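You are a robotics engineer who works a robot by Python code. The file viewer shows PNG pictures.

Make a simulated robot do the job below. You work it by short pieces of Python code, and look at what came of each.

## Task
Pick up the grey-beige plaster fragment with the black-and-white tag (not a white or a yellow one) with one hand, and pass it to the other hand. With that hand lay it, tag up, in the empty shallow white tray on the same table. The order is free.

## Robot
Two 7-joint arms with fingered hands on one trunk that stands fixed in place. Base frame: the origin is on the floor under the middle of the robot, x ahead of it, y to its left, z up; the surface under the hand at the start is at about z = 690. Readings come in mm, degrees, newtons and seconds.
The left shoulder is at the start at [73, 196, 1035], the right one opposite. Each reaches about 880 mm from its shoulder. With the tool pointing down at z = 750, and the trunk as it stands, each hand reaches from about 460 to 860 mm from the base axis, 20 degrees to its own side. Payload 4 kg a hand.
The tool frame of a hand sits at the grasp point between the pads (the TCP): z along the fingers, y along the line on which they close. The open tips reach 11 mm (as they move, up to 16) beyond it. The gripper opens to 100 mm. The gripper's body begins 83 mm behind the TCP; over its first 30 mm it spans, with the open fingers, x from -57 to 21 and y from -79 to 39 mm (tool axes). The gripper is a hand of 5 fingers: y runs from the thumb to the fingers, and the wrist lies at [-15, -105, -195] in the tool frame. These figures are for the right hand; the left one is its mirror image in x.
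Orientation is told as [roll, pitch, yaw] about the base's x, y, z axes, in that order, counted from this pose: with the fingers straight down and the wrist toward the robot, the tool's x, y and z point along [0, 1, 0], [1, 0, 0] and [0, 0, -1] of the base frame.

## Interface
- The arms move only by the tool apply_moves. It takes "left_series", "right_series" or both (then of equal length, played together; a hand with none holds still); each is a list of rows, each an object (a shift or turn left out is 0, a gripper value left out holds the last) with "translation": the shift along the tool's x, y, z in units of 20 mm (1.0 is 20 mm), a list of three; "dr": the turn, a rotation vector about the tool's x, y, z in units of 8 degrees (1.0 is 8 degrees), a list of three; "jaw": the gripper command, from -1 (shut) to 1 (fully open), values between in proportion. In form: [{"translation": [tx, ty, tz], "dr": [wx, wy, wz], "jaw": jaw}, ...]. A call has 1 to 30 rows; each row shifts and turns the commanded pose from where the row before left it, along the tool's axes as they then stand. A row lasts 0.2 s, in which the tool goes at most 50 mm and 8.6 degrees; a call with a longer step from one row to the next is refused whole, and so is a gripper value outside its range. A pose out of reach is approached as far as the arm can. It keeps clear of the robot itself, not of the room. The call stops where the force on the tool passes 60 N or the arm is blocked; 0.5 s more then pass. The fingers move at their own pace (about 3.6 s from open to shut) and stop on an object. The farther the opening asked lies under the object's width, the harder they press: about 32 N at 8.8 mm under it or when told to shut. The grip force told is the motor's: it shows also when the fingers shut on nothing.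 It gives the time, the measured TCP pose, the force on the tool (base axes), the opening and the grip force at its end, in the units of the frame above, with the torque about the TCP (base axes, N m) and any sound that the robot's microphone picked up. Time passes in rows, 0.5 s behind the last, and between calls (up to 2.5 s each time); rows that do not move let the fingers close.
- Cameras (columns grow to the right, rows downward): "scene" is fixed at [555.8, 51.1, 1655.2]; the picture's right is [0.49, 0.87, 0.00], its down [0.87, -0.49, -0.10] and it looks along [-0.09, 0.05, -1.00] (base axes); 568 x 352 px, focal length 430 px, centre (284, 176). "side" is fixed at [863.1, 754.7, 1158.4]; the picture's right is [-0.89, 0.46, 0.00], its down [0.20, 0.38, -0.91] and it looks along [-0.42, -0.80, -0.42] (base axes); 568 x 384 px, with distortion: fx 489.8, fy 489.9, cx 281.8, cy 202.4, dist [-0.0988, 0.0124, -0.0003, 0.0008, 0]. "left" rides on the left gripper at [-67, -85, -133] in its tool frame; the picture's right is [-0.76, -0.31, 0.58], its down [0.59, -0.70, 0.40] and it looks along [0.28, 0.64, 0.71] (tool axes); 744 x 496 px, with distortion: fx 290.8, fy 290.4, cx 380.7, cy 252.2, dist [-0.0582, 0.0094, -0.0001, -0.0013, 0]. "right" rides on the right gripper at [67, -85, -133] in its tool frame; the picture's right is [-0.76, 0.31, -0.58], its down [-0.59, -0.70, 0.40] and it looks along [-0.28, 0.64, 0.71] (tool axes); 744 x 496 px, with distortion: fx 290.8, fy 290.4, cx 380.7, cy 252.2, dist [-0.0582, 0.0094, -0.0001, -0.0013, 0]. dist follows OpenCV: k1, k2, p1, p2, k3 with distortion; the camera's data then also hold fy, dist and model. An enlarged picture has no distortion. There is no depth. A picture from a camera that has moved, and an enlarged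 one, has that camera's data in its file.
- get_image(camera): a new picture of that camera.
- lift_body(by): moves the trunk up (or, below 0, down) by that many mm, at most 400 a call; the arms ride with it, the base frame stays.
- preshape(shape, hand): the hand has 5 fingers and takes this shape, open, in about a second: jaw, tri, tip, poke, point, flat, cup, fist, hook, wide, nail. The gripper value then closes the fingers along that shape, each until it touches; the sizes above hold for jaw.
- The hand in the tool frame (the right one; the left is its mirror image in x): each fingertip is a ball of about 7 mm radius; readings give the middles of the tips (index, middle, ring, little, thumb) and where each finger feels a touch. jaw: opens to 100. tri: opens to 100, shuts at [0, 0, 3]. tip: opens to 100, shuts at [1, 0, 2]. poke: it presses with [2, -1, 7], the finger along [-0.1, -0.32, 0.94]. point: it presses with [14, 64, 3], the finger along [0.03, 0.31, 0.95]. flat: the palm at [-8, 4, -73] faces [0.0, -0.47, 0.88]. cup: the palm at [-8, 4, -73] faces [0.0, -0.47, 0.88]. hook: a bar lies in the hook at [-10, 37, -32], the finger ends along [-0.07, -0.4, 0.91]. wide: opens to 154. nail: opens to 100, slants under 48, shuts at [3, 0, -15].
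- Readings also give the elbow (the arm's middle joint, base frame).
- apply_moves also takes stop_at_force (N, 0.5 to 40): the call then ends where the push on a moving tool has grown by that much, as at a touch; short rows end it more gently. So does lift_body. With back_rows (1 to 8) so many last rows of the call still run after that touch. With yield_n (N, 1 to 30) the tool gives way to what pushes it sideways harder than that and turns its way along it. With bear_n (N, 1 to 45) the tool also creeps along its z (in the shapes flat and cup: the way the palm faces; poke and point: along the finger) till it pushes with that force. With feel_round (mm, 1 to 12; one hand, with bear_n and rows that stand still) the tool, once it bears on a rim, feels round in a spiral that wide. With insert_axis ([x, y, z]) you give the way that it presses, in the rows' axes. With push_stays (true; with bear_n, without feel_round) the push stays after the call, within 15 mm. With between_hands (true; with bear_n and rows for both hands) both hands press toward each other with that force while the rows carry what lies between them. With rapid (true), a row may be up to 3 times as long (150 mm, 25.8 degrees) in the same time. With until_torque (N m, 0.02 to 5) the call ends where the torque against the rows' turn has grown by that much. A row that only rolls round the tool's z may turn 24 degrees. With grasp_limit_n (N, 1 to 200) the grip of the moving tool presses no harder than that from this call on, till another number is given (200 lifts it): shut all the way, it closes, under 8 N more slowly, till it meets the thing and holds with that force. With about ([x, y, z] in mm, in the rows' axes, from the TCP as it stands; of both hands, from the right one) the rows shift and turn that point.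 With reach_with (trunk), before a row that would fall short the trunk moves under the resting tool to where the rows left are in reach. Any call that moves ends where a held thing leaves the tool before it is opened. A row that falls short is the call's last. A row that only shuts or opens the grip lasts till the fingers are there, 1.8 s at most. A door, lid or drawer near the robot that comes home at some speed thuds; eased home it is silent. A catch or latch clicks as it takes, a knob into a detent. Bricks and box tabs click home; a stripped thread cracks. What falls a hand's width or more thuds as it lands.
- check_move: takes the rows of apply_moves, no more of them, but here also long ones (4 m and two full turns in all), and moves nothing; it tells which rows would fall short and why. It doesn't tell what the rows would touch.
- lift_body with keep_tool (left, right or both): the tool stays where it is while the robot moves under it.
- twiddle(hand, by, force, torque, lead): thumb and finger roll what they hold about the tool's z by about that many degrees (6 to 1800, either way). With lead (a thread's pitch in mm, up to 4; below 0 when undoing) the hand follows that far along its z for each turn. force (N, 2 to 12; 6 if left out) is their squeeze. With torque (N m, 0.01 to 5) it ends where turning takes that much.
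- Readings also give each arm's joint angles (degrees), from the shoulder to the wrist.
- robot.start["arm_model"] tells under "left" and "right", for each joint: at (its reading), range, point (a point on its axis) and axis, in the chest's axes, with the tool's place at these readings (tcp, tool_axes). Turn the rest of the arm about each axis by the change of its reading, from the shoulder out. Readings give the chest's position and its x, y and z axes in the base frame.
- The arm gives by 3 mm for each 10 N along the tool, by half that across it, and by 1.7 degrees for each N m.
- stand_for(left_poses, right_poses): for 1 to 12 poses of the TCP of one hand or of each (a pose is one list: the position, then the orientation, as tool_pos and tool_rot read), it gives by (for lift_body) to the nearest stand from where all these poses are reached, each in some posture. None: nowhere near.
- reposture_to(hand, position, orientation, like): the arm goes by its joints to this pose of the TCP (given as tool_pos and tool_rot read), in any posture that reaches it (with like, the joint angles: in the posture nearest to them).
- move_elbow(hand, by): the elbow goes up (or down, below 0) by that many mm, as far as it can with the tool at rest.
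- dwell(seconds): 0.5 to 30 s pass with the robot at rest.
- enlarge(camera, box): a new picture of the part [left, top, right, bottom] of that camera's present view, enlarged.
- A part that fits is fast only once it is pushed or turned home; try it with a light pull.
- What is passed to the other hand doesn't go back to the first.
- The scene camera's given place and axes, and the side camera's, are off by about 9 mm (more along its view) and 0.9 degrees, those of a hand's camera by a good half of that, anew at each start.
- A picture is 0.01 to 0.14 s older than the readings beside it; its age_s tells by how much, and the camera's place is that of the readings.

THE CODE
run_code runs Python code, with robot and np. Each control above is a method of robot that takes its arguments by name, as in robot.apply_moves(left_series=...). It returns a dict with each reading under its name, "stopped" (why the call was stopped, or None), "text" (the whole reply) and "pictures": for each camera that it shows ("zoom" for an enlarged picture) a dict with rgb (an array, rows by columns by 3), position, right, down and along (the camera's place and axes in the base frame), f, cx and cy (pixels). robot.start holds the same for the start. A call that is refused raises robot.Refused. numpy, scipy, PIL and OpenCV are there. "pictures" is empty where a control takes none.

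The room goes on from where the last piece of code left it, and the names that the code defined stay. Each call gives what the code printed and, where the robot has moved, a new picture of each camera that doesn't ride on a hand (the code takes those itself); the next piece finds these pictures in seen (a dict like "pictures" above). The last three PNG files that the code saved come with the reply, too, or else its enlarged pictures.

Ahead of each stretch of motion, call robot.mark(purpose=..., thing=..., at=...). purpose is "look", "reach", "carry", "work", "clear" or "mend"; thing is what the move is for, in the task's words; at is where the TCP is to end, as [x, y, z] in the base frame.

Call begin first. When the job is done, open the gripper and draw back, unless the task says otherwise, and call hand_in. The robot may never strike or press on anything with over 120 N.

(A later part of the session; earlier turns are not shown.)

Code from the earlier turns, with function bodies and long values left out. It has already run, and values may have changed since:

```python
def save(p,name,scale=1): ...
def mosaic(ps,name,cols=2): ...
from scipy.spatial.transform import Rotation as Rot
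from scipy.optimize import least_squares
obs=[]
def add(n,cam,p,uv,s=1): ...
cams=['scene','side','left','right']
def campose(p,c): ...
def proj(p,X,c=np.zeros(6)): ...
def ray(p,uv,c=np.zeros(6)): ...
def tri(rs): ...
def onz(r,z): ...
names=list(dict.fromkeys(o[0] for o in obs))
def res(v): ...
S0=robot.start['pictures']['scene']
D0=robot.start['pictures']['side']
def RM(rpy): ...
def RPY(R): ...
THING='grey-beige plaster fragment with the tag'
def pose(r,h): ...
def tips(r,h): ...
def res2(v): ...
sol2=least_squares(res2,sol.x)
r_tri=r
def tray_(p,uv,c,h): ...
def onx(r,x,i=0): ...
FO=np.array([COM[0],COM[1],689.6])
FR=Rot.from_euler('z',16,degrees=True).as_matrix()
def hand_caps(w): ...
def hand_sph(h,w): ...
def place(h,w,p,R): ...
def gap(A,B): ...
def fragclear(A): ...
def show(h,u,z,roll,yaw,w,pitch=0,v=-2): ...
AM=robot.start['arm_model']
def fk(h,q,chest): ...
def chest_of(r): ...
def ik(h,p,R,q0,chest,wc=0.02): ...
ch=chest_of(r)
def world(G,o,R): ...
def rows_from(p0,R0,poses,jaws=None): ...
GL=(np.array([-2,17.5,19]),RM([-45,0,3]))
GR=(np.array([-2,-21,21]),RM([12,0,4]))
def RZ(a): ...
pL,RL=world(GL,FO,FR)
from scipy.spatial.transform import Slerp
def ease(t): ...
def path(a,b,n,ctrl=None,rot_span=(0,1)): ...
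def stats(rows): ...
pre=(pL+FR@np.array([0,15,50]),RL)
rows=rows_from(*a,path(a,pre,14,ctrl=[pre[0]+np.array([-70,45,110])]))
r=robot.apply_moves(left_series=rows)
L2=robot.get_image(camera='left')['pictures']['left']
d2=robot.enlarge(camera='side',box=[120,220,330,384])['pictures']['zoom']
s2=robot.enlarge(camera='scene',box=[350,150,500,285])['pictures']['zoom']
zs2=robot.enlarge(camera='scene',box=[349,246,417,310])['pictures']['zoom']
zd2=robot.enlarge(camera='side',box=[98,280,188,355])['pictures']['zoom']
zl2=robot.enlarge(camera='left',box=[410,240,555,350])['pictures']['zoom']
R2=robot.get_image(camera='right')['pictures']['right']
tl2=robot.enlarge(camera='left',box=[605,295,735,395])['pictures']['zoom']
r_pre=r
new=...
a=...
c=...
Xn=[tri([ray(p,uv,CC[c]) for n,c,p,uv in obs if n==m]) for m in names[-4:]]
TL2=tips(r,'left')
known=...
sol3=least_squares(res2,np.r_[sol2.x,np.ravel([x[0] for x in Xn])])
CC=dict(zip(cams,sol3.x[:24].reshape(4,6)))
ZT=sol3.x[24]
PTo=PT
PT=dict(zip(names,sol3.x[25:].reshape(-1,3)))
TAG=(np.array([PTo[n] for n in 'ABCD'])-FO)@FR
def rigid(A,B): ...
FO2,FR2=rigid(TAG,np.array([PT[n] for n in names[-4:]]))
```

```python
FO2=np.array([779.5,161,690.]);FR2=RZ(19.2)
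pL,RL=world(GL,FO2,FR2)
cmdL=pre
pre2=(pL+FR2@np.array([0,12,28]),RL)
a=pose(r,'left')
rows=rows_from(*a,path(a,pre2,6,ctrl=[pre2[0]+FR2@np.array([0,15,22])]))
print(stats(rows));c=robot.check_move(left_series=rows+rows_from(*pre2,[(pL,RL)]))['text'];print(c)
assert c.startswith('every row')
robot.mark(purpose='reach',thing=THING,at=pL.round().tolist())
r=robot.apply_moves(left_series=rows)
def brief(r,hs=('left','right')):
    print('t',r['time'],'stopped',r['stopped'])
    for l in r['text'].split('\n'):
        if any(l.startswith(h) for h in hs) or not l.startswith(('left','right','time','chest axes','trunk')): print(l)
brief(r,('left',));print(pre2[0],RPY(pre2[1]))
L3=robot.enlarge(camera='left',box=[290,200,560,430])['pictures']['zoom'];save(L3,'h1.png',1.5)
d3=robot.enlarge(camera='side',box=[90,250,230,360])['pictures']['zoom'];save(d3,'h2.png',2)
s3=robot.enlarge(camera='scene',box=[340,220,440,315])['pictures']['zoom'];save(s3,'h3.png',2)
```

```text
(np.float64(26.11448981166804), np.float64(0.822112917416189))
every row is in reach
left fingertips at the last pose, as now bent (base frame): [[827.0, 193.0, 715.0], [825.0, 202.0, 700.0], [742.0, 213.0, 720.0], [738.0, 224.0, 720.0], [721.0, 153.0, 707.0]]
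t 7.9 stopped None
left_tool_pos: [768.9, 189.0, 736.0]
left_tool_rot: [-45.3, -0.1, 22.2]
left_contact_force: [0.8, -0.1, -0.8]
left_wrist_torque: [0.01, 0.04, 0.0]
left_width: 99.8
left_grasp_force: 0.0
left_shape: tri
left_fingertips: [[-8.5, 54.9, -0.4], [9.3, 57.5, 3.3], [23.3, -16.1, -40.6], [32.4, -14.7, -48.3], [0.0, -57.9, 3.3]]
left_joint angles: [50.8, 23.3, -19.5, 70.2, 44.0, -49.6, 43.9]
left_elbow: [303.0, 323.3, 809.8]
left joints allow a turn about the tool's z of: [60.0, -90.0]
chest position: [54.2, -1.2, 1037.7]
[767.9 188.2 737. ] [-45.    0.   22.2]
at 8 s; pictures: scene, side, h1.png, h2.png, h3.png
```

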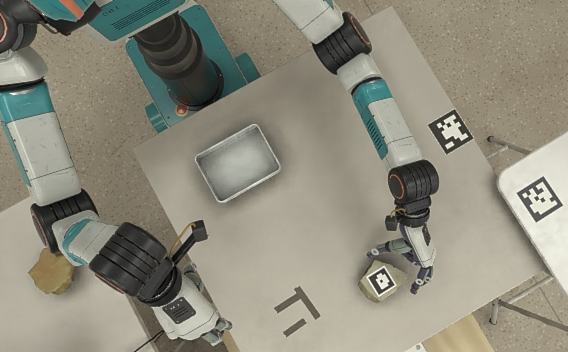

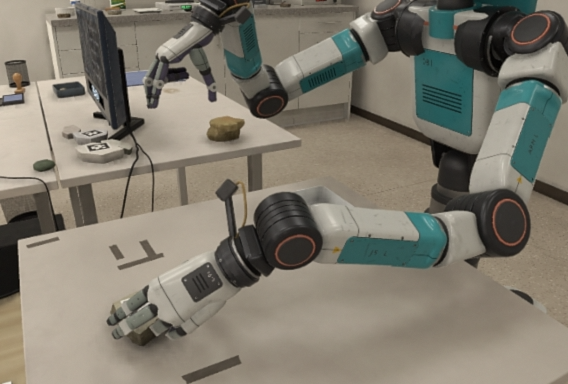

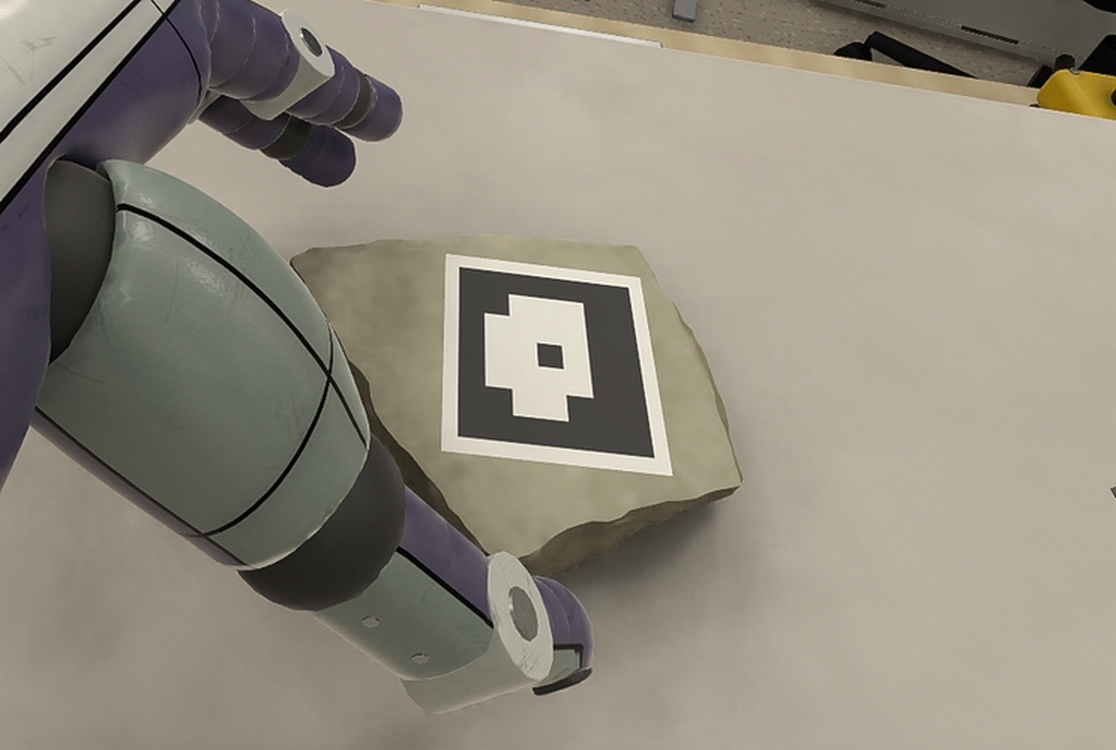

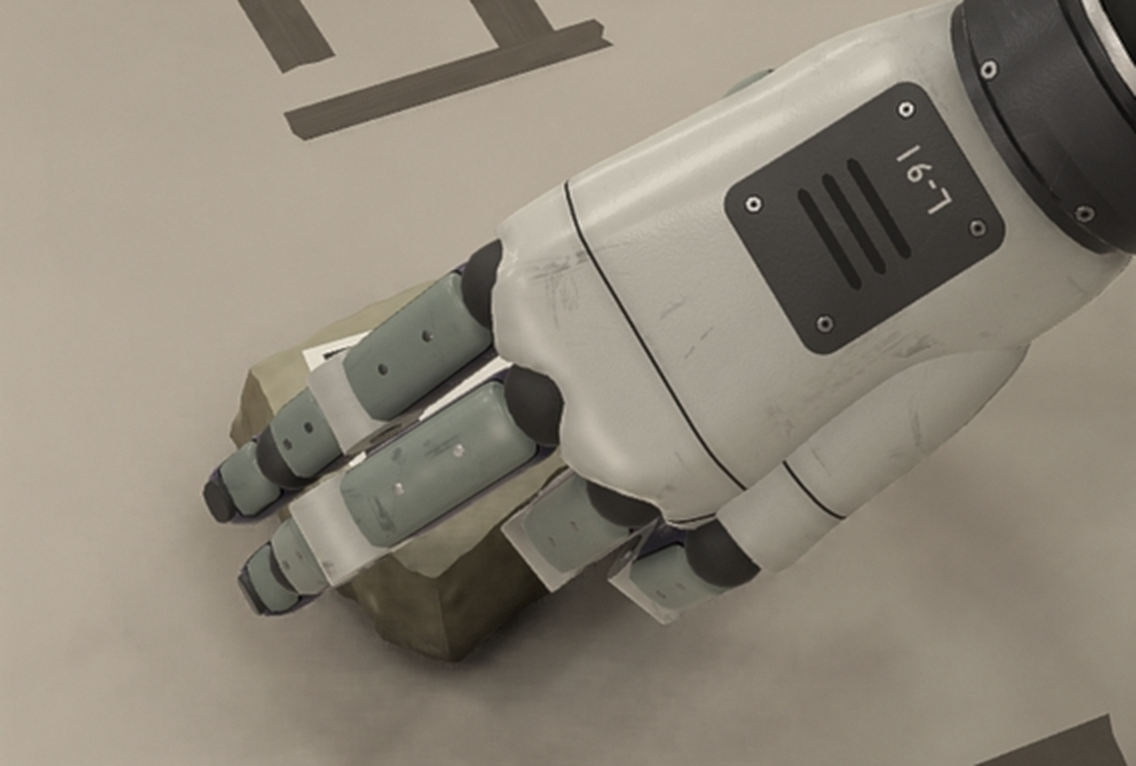

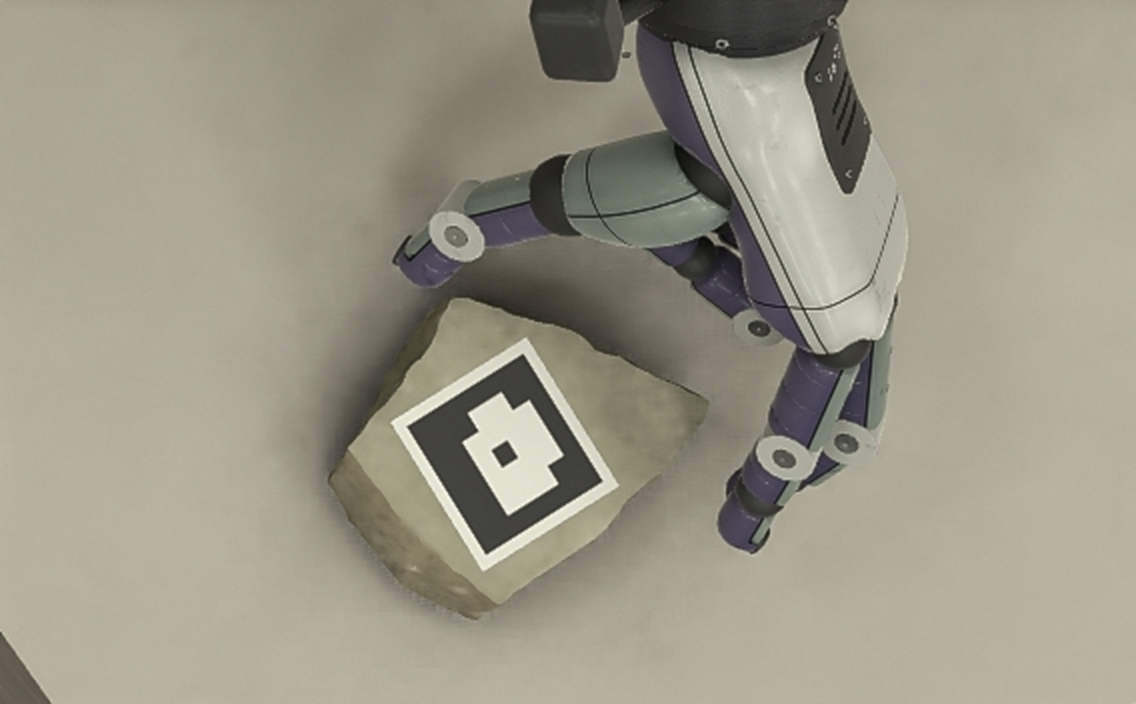

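```python
def fitfrag(views,o0,R0):
    def f(v):
        R=Rot.from_rotvec(v[3:]).as_matrix()@R0;X=o0+v[:3]+TAG@R.T;out=[]
        for c,p,uvs,s in views:
            for i,uv in enumerate(uvs):
                if uv is not None: out+=list(proj(p,X[i],CC[c])-np.array(uv)/s)
        return np.array(out)
    s=least_squares(f,np.zeros(6));return o0+s.x[:3],Rot.from_rotvec(s.x[3:]).as_matrix()@R0,s.fun
def E(R): return Rot.from_matrix(R).as_euler('xyz',degrees=True)
vl=('left',L3,[(441,451),(446,253),(639,277),(673,476)],1.5);vs=('scene',s3,[(528,337),(620,486),(483,572),(391,422)],2)
for vv in ([vl],[vs],[vl,vs]):
    o,R,e=fitfrag(vv,FO2,FR2);print(o,E(R),e)
T=tips(r,'left');print(proj(s3,T[[0,4]],CC['scene'])*2,'seen (742,527),(424,262)');print(proj(d3,T[[0,1]],CC['side'])*2,'seen (234,492),(270,583)')
print(proj(L3,T[[0,1,4]],CC['left'])*1.5,'seen (373,112),(327,158),(545,625)')
print((T-FO2)@FR2)
```

```text
[778.9 161.9 690.1] [ 0.3 -0.2 19.2] [ 0.2  0.1 -0.3 -0.1  0.3  0.2 -0.2 -0.2]
[777.2 160.5 695.4] [ 0.7  1.2 19.2] [-0.1 -0.1  0.1  0.1 -0.1 -0.1  0.1  0.1]
[779.6 161.5 689.2] [ 0.  -0.4 19.1] [ 0.7  0.2  0.4  0.2  0.6  0.4 -0.5 -0.2  0.  -0.1  0.5  0.1  0.8 -0.3  0.8 -0.1]
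[[741.  525.8]
 [426.4 263.4]] seen (742,527),(424,262)
[[248.5 482.3]
 [277.5 576.5]] seen (234,492),(270,583)
[[378.9 111.4]
 [330.1 154.6]
 [549.4 627.5]] seen (373,112),(327,158),(545,625)
[[ 54.3  27.1  52.4]
 [ 56.4  37.1  37.2]
 [-19.3  74.3  58. ]
 [-18.5  86.2  56.9]
 [-58.5  24.6  43.6]]
at 8 s; pictures: none, as the robot has not moved
```

```python
FO2=np.array([779.4,161.5,690.])
pL,RL=world(GL,FO2,FR2)
a=pose(r,'left')
rows=rows_from(*a,path(a,(pL,RL),5))
robot.mark(purpose='reach',thing=THING,at=pL.round().tolist())
r=robot.apply_moves(left_series=rows,stop_at_force=5)
brief(r,('left',));print(pL)
if r['stopped'] is None:
    r=robot.apply_moves(left_series=[{'jaw':-1}],grasp_limit_n=20)
    brief(r,('left',))
print((tips(r,'left')-FO2)@FR2)
L4=robot.enlarge(camera='left',box=[290,200,560,430])['pictures']['zoom'];save(L4,'h1.png',1.5)
d4=robot.enlarge(camera='right',box=[60,40,230,170])['pictures']['zoom'];save(d4,'h2.png',1.5)
s4=robot.enlarge(camera='scene',box=[340,220,440,315])['pictures']['zoom'];save(s4,'h3.png',2)
```

```text
t 10.4 stopped None
left_tool_pos: [772.6, 176.6, 710.2]
left_tool_rot: [-44.7, 0.3, 22.1]
left_contact_force: [0.4, -0.6, -0.2]
left_wrist_torque: [-0.02, 0.03, 0.0]
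left_width: 99.8
left_grasp_force: 0.0
left_shape: tri
left_fingertips: [[-8.5, 54.9, -0.4], [9.3, 57.5, 3.3], [23.3, -16.1, -40.6], [32.4, -14.7, -48.3], [0.0, -57.9, 3.3]]
left_joint angles: [50.5, 21.1, -20.3, 66.7, 43.0, -46.8, 42.8]
left_elbow: [305.4, 310.3, 803.0]
left joints allow a turn about the tool's z of: [60.0, -80.0]
chest position: [54.0, -1.4, 1037.7]
[771.8 177.4 709. ]
t 12.3 stopped None
left_tool_pos: [772.5, 176.4, 710.3]
left_tool_rot: [-45.0, 0.2, 22.0]
left_contact_force: [-0.5, -0.5, 0.9]
left_mean force: [-0.09, -0.28, -0.17]
left_wrist_torque: [0.02, -0.07, -0.05]
left_width: 67.2
left_grasp_force: 20.2
left_shape: tri
left_fingertips: [[-9.2, 39.3, 3.9], [9.2, 43.0, 3.8], [23.6, -18.3, -45.9], [30.8, -15.8, -56.5], [0.5, -44.0, 3.0]]
left_touch: [[-7.8, 34.9, 3.8], [10.4, 38.0, 4.4], -, -, [-0.2, -39.7, 2.4]]
left_joint angles: [50.5, 21.1, -20.3, 66.7, 42.9, -46.7, 42.7]
left_elbow: [305.4, 310.3, 803.0]
left joints allow a turn about the tool's z of: [60.0, -80.0]
chest position: [53.8, -1.4, 1037.7]
[[ 38.1   9.   23.9]
 [ 41.1  22.3  11. ]
 [-22.2  64.5  36.1]
 [-20.3  77.2  38.5]
 [-45.5  12.4  18. ]]
at 12 s; pictures: scene, side, h1.png, h2.png, h3.png
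```

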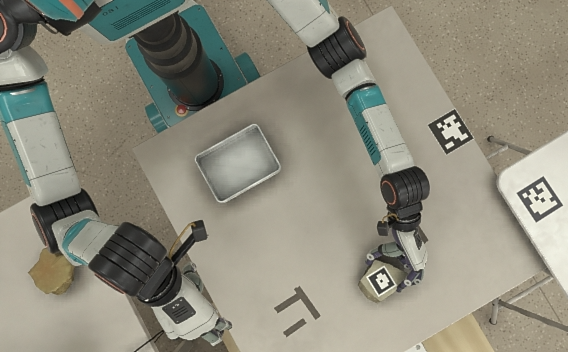

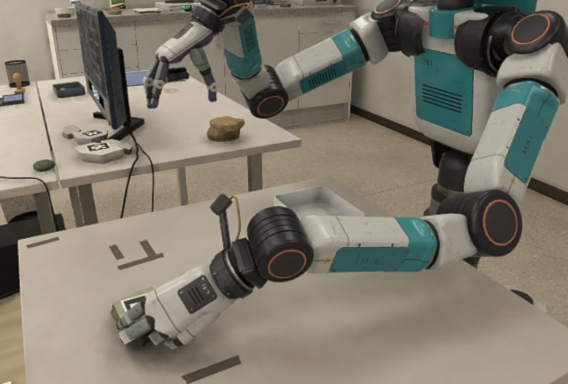

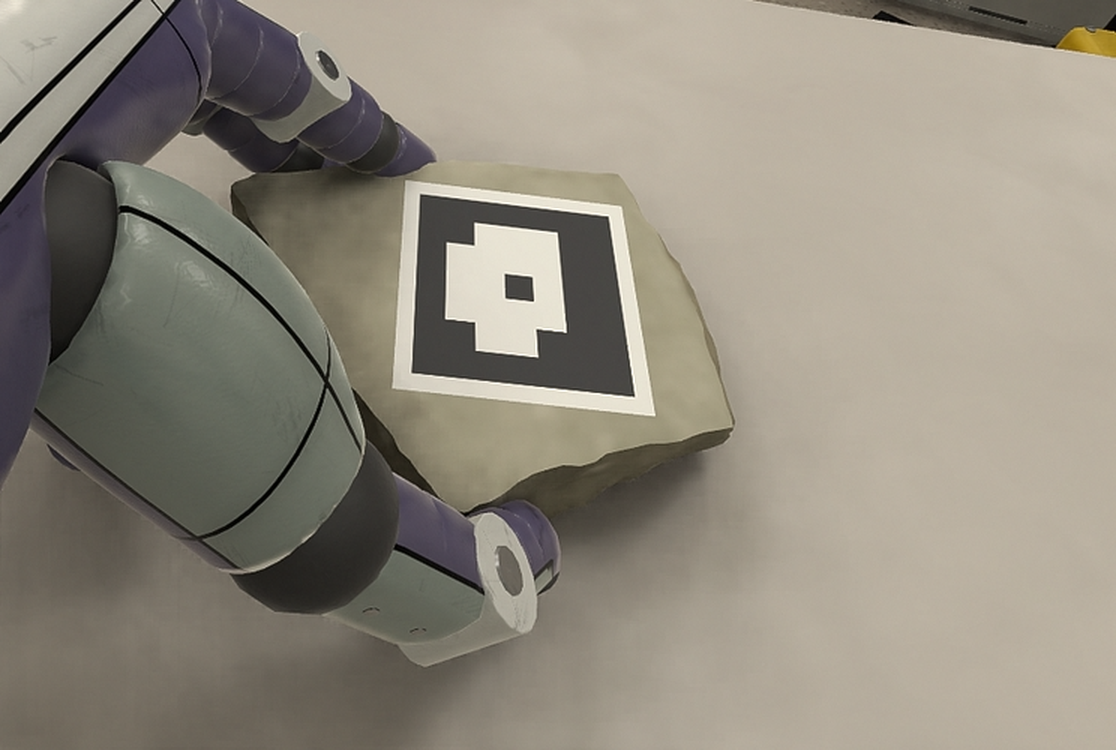

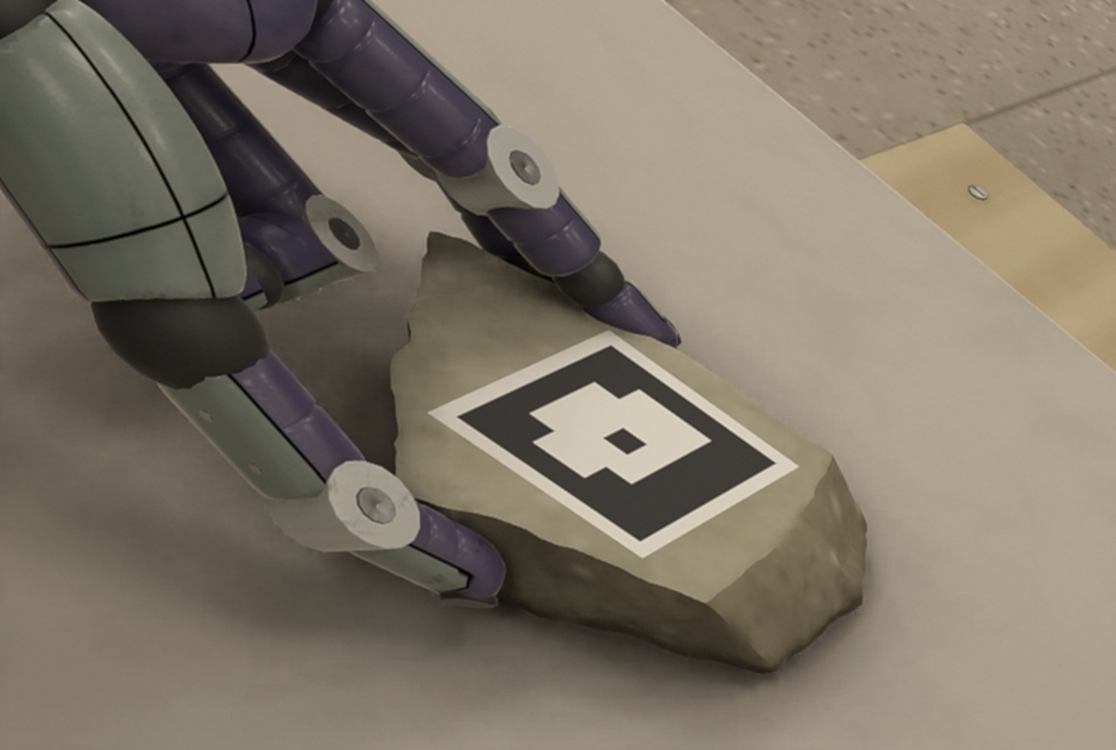

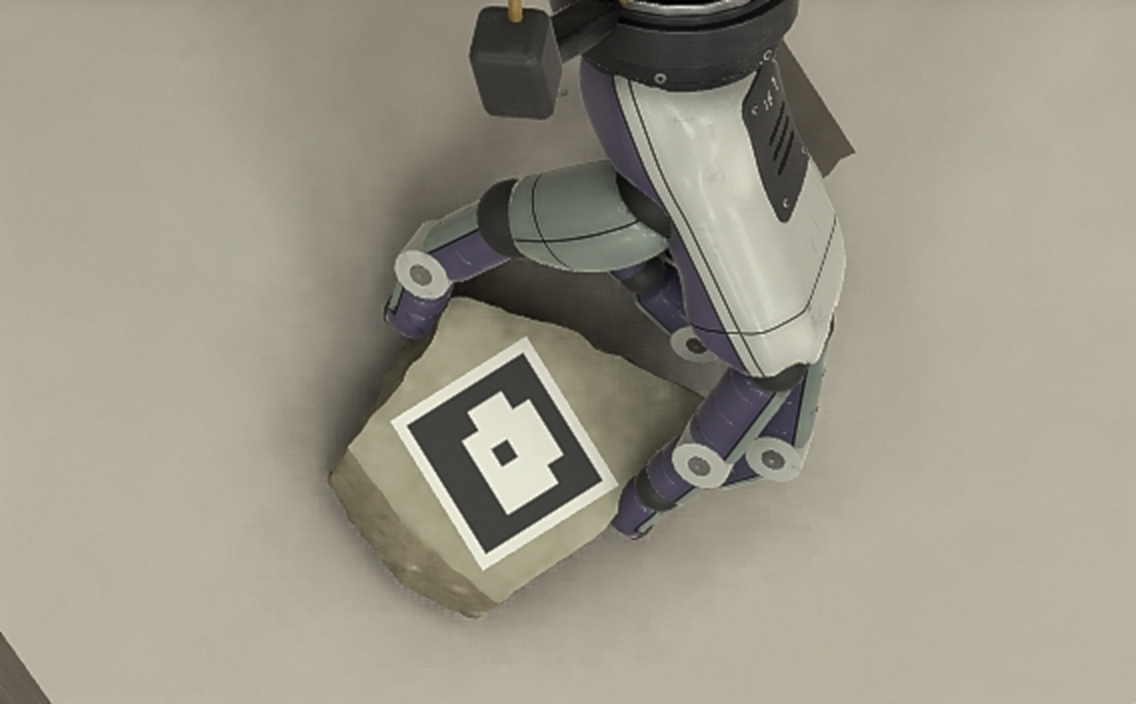

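```python
r_grasp=r
a=pose(r,'left')
GLa=(FR2.T@(a[0]-FO2),FR2.T@a[1]);print(GLa[0],RPY(GLa[1]))
HO=np.array([640,80,765.]);HR=RZ(15)
hL=world(GLa,HO,HR)
robot.mark(purpose='carry',thing=THING,at=hL[0].round().tolist())
rows=rows_from(*a,path(a,(a[0]+np.array([-3,-2,28]),a[1]),5))
r=robot.apply_moves(left_series=rows)
brief(r,('left',))
L5=robot.enlarge(camera='left',box=[290,200,560,430])['pictures']['zoom'];save(L5,'h1.png',1.5)
d5=robot.enlarge(camera='right',box=[60,20,230,150])['pictures']['zoom'];save(d5,'h2.png',1.5)
```

```text
[-1.6 16.3 20.3] [-45.    0.2   2.8]
t 13.7 stopped None
left_tool_pos: [769.0, 174.3, 738.1]
left_tool_rot: [-44.6, 0.3, 22.2]
left_contact_force: [0.1, 0.2, -2.0]
left_wrist_torque: [0.03, 0.02, -0.01]
left_width: 67.0
left_grasp_force: 19.8
left_shape: tri
left_fingertips: [[-8.0, 38.2, 3.8], [9.2, 43.0, 3.8], [22.7, -19.6, -54.1], [30.9, -16.3, -62.7], [0.5, -44.0, 3.0]]
left_touch: [[-6.8, 34.0, 3.3], [10.3, 38.6, 4.3], -, -, [0.3, -40.5, 3.2]]
left_joint angles: [51.3, 21.8, -19.9, 70.8, 41.4, -50.8, 45.9]
left_elbow: [305.7, 312.7, 808.0]
left joints allow a turn about the tool's z of: [70.0, -80.0]
chest position: [54.0, -1.3, 1037.7]
at 14 s; pictures: scene, side, h1.png, h2.png
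```

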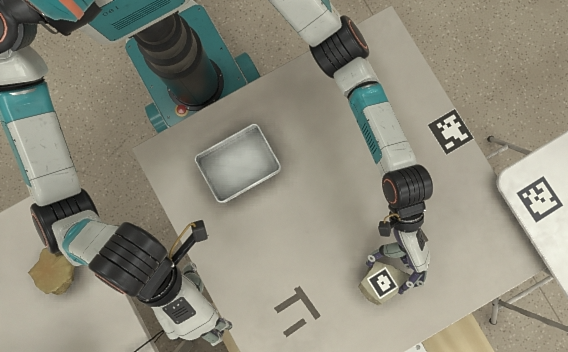

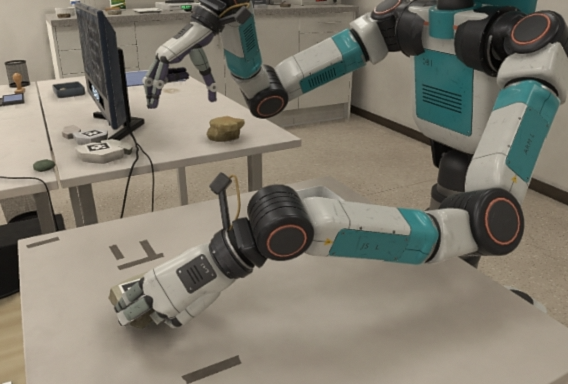

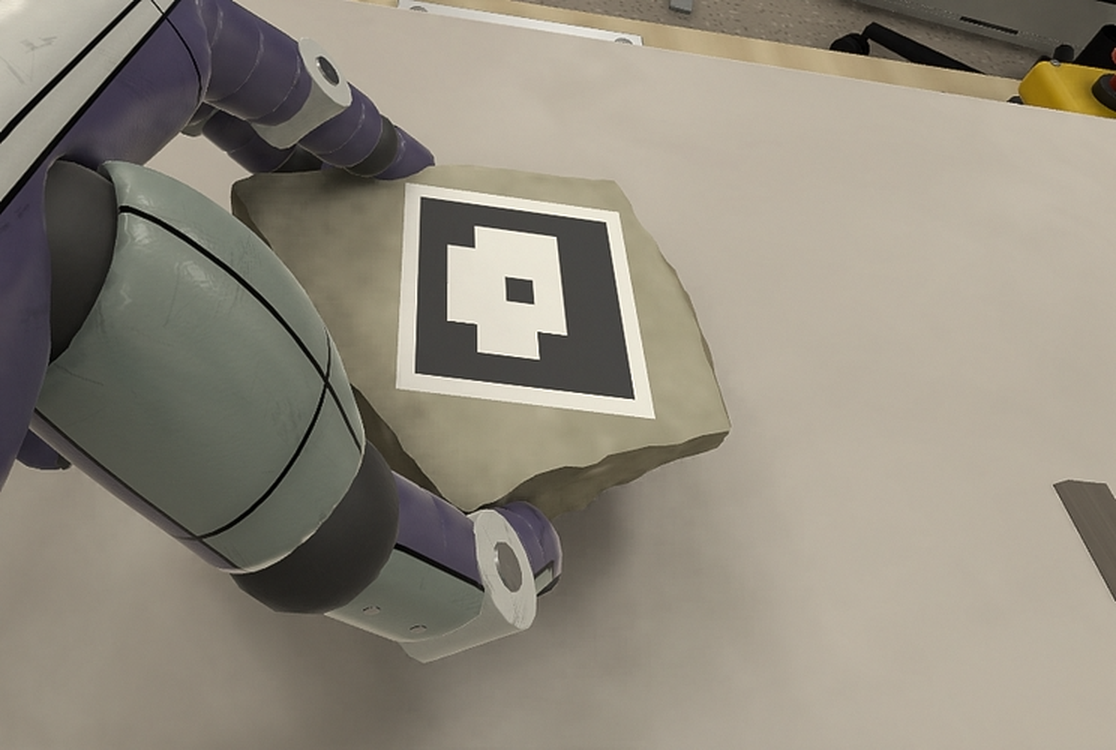

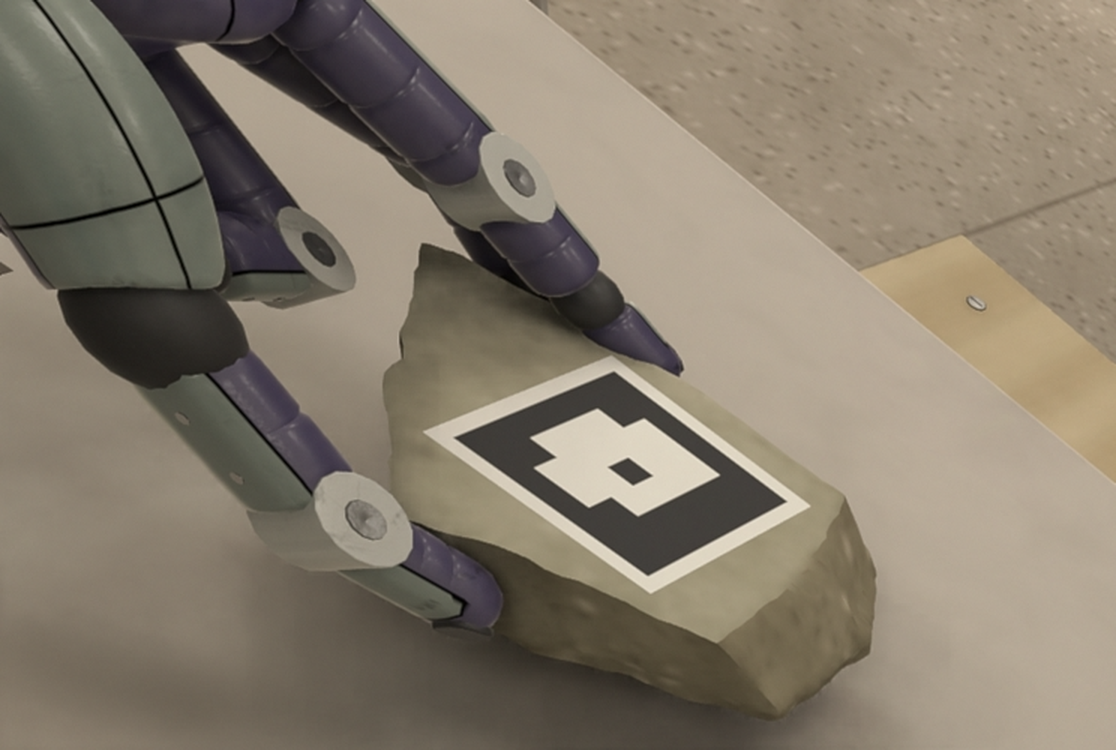

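```python
vl=('left',L5,[(396,388),(406,183),(618,211),(655,419)],1.5);vr=('right',d5,[(422,432),(611,355),(811,505),(650,594)],1.5)
vl4=('left',L4,[(392,388),(405,180),(622,206),(656,416)],1.5);vr4=('right',d4,[(427,413),(609,331),(799,466),(643,559)],1.5)
for vv in ([vl4],[vr4],[vl],[vr],[vl,vr]):
    o,R,e=fitfrag(vv,FO2,FR2);print(o,E(R),e)
def track(h,q,poses,chest):
    q=np.array(q,float);lo,hi=np.array(AM[h]['range']).T;out=[]
    for p,R in poses:
        for it in range(6):
            P,M,_=fk(h,q,chest);e=np.r_[p-P,np.degrees(Rot.from_matrix(R@M.T).as_rotvec())*5];Jm=[]
            for i in range(7):
                d=q.copy();d[i]+=.01;P2,M2,_=fk(h,d,chest);Jm.append(np.r_[P2-P,np.degrees(Rot.from_matrix(M2@M.T).as_rotvec())*5]/.01)
            q=np.clip(q+np.linalg.pinv(np.array(Jm).T)@e,lo,hi)
        out.append((q.copy(),fk(h,q,chest)[2]))
    return out
a0=pose(r_tri,'left')
t=track('left',r_tri['left_joint angles'],path(a0,pre,14,ctrl=[pre[0]+np.array([-70,45,110])]),ch);print(t[-1][0],t[-1][1][3],r_pre['left_joint angles'],r_pre['left_elbow'])
t=track('left',r_pre['left_joint angles'],path(pre,pose(r,'left'),6),ch);print(t[-1][0],t[-1][1][3],r['left_joint angles'],r['left_elbow'])
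print('yellow',tri([ray(S0,(52,272),CC['scene']),ray(D0,(225,127),CC['side'])]))
for HO in ([640,80,765.],[680,90,790.],[700,100,800.]):
    HO=np.array(HO);hL=world(GLa,HO,HR);hR=world(GR,HO,HR)
    t=track('left',r['left_joint angles'],path(pose(r,'left'),hL,6),ch);print(HO,t[-1][0],t[-1][1][3])
    c=world(GR,np.array([396,21,693.]),RZ(75))
    t=track('right',r['right_joint angles'],path(pose(r,'right'),hR,6)+path(hR,(c[0]+[0,0,60],c[1]),10)+[c],ch);print('   ',t[5][0],t[5][1][3],t[-1][0],t[-1][1][3])
```

```text
[779.3 162.3 691. ] [ 0.1  0.4 19.3] [-0.1  0.2  0.2 -0.2 -0.1  0.2  0.1 -0.2]
[778.6 160.5 690.2] [-0.2  0.1 19.5] [ 0.1  0.4 -0.2 -0.4  0.2  0.5 -0.1 -0.5]
[777.5 159.1 716.7] [ 2.2  0.3 19.9] [-0.   0.5 -0.1 -0.5  0.2  0.6 -0.1 -0.6]
[776.4 159.3 717.1] [ 2.1  0.2 20. ] [-0.2  0.3  0.2 -0.3 -0.2  0.3  0.1 -0.3]
[776.7 159.4 717.2] [ 2.3  0.3 20. ] [-0.7  1.8 -0.8  0.1  0.1  1.3  0.2  0.7  0.8 -0.9  1.  -1.   0.5 -0.2  1.  -1.3]
[ 45.3  35.1 -15.6  78.8  57.7 -53.8  37.5] [261.  385.3 817.5] [45.0, 34.3, -14.3, 79.4, 56.7, -55.3, 37.2] [259.7, 385.5, 815.9]
[ 51.4  22.3 -20.6  70.7  41.8 -50.6  46.2] [306.2 314.9 811.1] [51.3, 21.8, -19.9, 70.8, 41.4, -50.8, 45.9] [305.7, 312.7, 808.0]
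yellow (array([ 417.5, -432.2,  769.2]), [0.9, 0.9])
[640.  80. 765.] [ 36.5  25.2 -19.8 109.   32.5 -66.9  63.7] [237.7 331.3 764.4]
    [ 58.7   4.7 -36.1  86.9  29.3 -84.1  27.2] [ 346.3 -207.9  825. ] [ 39.7  22.  -37.7 114.   65.7 -90.1 -17.3] [ 253.7 -308.8  763. ]
[680.  90. 790.] [ 43.9  24.3 -20.  101.2  35.9 -67.4  60.8] [272.5 326.6 786.4]
    [ 65.9   1.1 -35.1  75.2  30.7 -81.7  24. ] [ 370.5 -186.7  861. ] [ 39.   21.1 -36.6 114.   65.  -91.1 -17.8] [ 251.3 -304.3  759.7]
[700. 100. 800.] [ 47.3  24.2 -19.9  96.6  37.9 -66.9  58.6] [287.  326.2 798.6]
    [ 69.8  -1.4 -34.9  67.9  31.1 -79.5  22.3] [ 380.9 -171.9  882.1] [ 38.7  20.7 -36.1 114.   64.7 -91.6 -18. ] [ 250.3 -302.2  758.2]
at 14 s; pictures: none, as the robot has not moved
```

```python
n1=robot.enlarge(camera='side',box=[170,85,330,190])['pictures']['zoom'];save(n1,'h1.png',2)
n2=robot.enlarge(camera='scene',box=[0,150,250,352])['pictures']['zoom'];save(n2,'h2.png',2)
for z in (735,750,760):
    print(z,[onz(ray(D0,np.array(u)/2.2,CC['side']),z) for u in [(662,308),(133,400),(440,186)]],[onz(ray(S0,np.array(u)/2.2,CC['scene']),z) for u in [(0,467),(65,433),(278,650),(345,770)]])
HO=np.array([680,90,790.]);hR=world(GR,HO,HR)
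for dz in (0,60,100,140,180):
    c2=(ch[0]+[0,0,dz],ch[1])
    t=track('right',r['right_joint angles'],path(pose(r,'right'),hR,6),ch)
    t=track('right',t[-1][0],path((hR[0]+[0,0,dz],hR[1]),(c[0]+[0,0,60],c[1]),10)+[c],c2);print(dz,t[-1][0],t[-1][1][3])
```

```text
735 [array([ 242.8, -336.9,  735. ]), array([ 842.8, -331.1,  735. ]), array([  256.6, -1127.4,   735. ])] [array([ 240.5, -492.7,  735. ]), array([ 242. , -421.3,  735. ]), array([ 533.6, -332.7,  735. ]), array([ 665.3, -328.2,  735. ])]
750 [array([ 265.3, -297.5,  750. ]), array([ 843.2, -291.8,  750. ]), array([  278.5, -1058.9,   750. ])] [array([ 245.6, -484. ,  750. ]), array([ 247.1, -413.7,  750. ]), array([ 534. , -326.6,  750. ]), array([ 663.5, -322.1,  750. ])]
760 [array([ 280.2, -271.2,  760. ]), array([ 843.5, -265.7,  760. ]), array([  293.1, -1013.3,   760. ])] [array([ 249. , -478.2,  760. ]), array([ 250.4, -408.6,  760. ]), array([ 534.2, -322.5,  760. ]), array([ 662.4, -318. ,  760. ])]
0 [ 39.   21.1 -36.6 114.   65.  -91.1 -17.8] [ 251.3 -304.3  759.7]
60 [ 35.1  22.6 -39.9 108.7  62.6 -83.6 -24. ] [ 230.3 -311.4  809.9]
100 [ 33.1  22.9 -41.9 104.3  61.5 -78.7 -28.3] [ 219.7 -312.3  844.6]
140 [ 31.7  22.6 -43.7  99.   61.  -73.8 -32.8] [ 211.8 -310.1  879.9]
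180 [ 30.6  21.8 -45.4  92.8  61.1 -69.1 -37.5] [ 206.7 -304.8  915.6]
at 14 s; pictures: h1.png, h2.png
```

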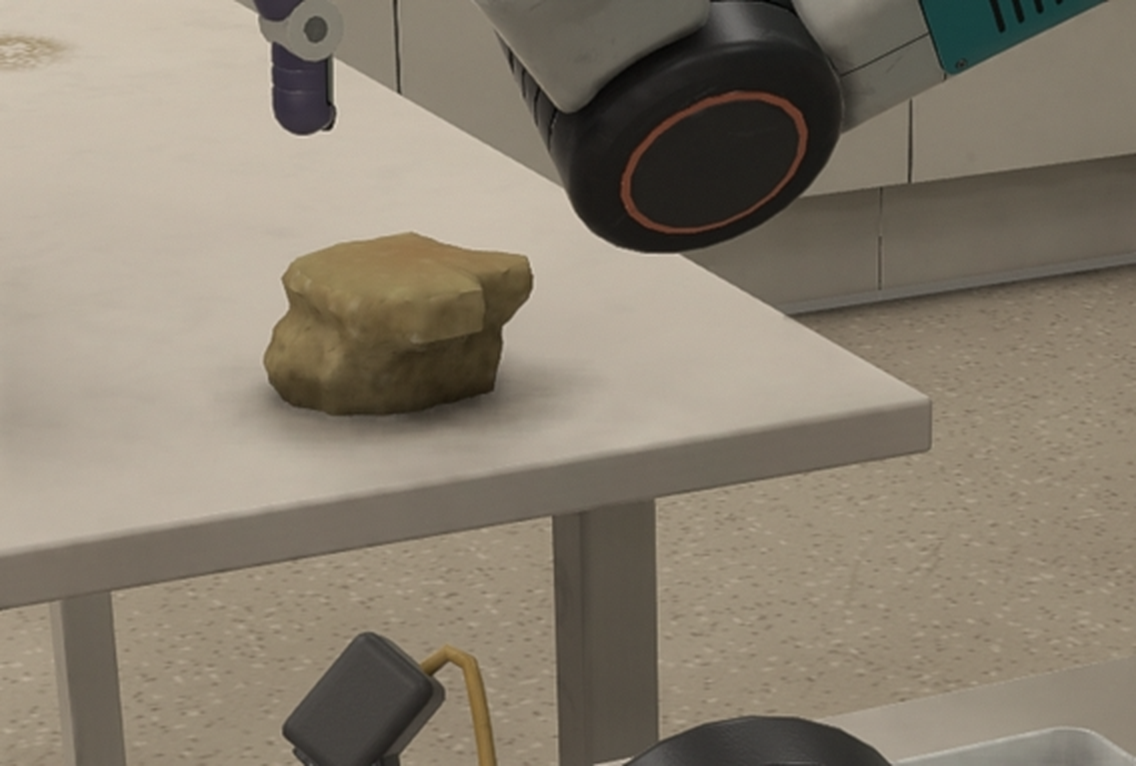

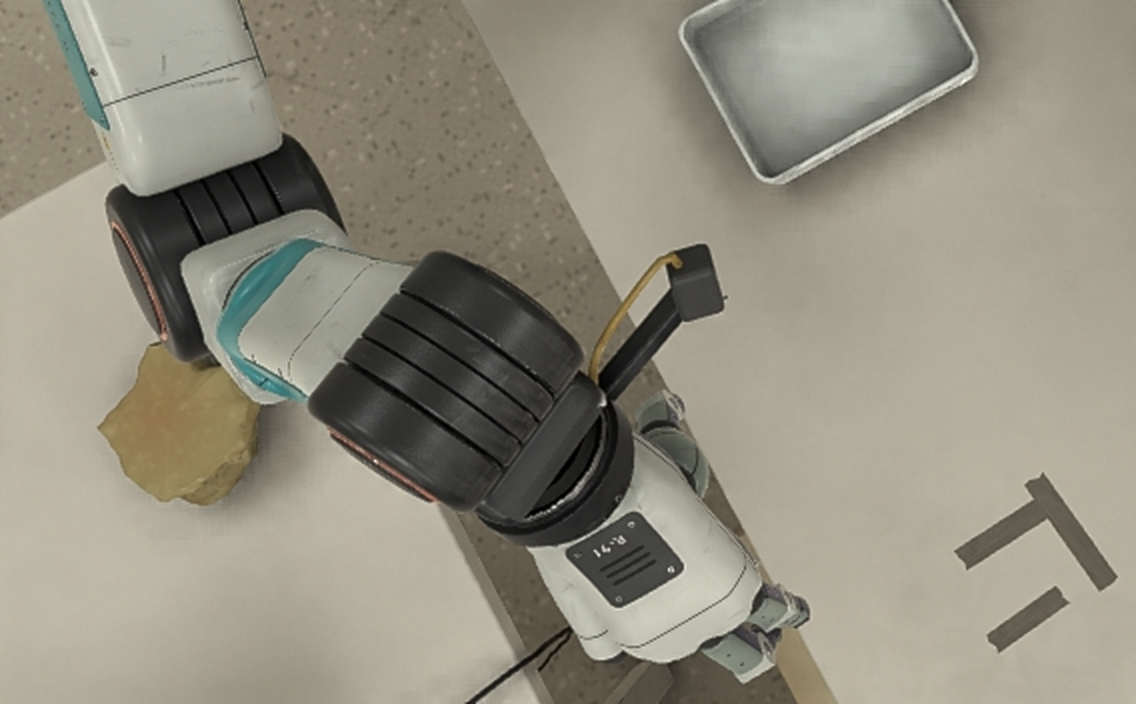

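```python
o,R,_=fitfrag([vl,vr],FO2,FR2);o=o+np.array([.3,0,-.2])
a=pose(r,'left');GLa=(R.T@(a[0]-o),R.T@a[1]);print(GLa[0],RPY(GLa[1]))
HO=np.array([675,90,785.]);HR=RZ(15)
GR=(np.array([-2,-22.5,20]),RM([10.5,0,3]))
hL=world(GLa,HO,HR);hR=world(GR,HO,HR);preR=(hR[0]+HR@np.array([0,-22,36]),hR[1])
b=pose(r,'right')
PL=path(a,hL,9,ctrl=[a[0]+[-25,-20,60]]);PL+=[PL[-1]]*2
PR=path(b,preR,11,ctrl=[preR[0]+HR@np.array([0,-55,55])])
print([min(gap(place('left',72,*x),place('right',100,*y)).values()) for x,y in zip(PL,PR)])
print(gap(place('left',70,*hL),place('right',100,*hR)),gap(place('left',70,*hL),place('right',62,*hR)))
rl=rows_from(*a,PL);rr_=rows_from(*b,PR);print(stats(rl),stats(rr_))
c=robot.check_move(left_series=rl+[{}],right_series=rr_+rows_from(*preR,[hR]))['text'];print(c)
assert c.startswith('every row')
robot.mark(purpose='carry',thing=THING,at=hL[0].round().tolist())
r=robot.apply_moves(left_series=rl,right_series=rr_)
brief(r);print(hL[0],RPY(hL[1]),preR[0],RPY(preR[1]))
L6=robot.enlarge(camera='left',box=[290,150,620,430])['pictures']['zoom'];save(L6,'h1.png',1.5)
R6=robot.enlarge(camera='right',box=[170,190,480,440])['pictures']['zoom'];save(R6,'h2.png',1.5)
s6=robot.enlarge(camera='scene',box=[230,140,410,300])['pictures']['zoom'];save(s6,'h3.png',2)
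```

```text
[-2.5 17.6 20.4] [-46.9   0.    2.2]
[280.0, 259.0, 225.6, 186.1, 146.3, 111.3, 84.7, 67.4, 56.2, 46.3, 42.5]
{'index': 12.1, 'thumb': 25.4, 'cam': 15.9, 'palm': 58.4, 'wrist': 68.6} {'index': 9.3, 'thumb': 22.0, 'cam': 15.9, 'palm': 58.4, 'wrist': 68.6}
(np.float64(23.542940784641377), np.float64(0.9080509972935205)) (np.float64(31.3059692967957), np.float64(2.828814939892435))
every row is in reach
left fingertips at the last pose, as now bent (base frame): [[707.0, 110.0, 808.0], [708.0, 123.0, 796.0], [633.0, 153.0, 825.0], [632.0, 166.0, 825.0], [627.0, 91.0, 803.0]]
right fingertips at the last pose, as now bent (base frame): [[728.0, 92.0, 809.0], [735.0, 77.0, 802.0], [673.0, 33.0, 842.0], [677.0, 23.0, 848.0], [623.0, 50.0, 804.0]]
t 16.8 stopped None
left_tool_pos: [669.7, 107.6, 803.4]
left_tool_rot: [-47.1, -0.1, 17.4]
left_contact_force: [-0.9, -0.3, -2.1]
left_wrist_torque: [0.05, 0.03, -0.04]
left_width: 66.9
left_grasp_force: 20.0
left_shape: tri
left_fingertips: [[-8.8, 39.3, 4.0], [9.2, 43.0, 3.8], [23.0, -19.3, -55.5], [30.9, -16.3, -62.7], [-1.3, -43.8, 3.2]]
left_touch: [[-7.3, 33.9, 3.4], [11.2, 38.0, 4.2], -, -, [-1.0, -39.0, 3.3]]
left_joint angles: [41.5, 24.6, -18.9, 102.2, 36.9, -65.0, 60.2]
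left_elbow: [259.2, 331.9, 780.5]
right_tool_pos: [683.0, 44.3, 842.9]
right_tool_rot: [10.4, -0.3, 18.1]
right_contact_force: [-0.8, 0.8, -0.3]
right_wrist_torque: [-0.01, -0.03, 0.0]
right_width: 99.7
right_grasp_force: 0.1
right_shape: tri
right_fingertips: [[8.1, 55.1, 0.0], [-8.5, 56.7, 3.9], [-23.1, -15.8, -39.9], [-32.2, -15.7, -48.1], [0.3, -57.9, 2.3]]
right_joint angles: [71.7, 8.3, -42.3, 79.2, 38.5, -82.7, 29.9]
right_elbow: [387.0, -227.2, 888.8]
left joints allow a turn about the tool's z of: [180.0, -140.0]
right joints allow a turn about the tool's z of: [90.0, -80.0]
chest position: [54.0, -1.4, 1038.0]
[668.  106.3 805.4] [-46.9   0.   17.2] [684.6  46.5 841. ] [10.5 -0.  18. ]
at 17 s; pictures: scene, side, h1.png, h2.png, h3.png
```

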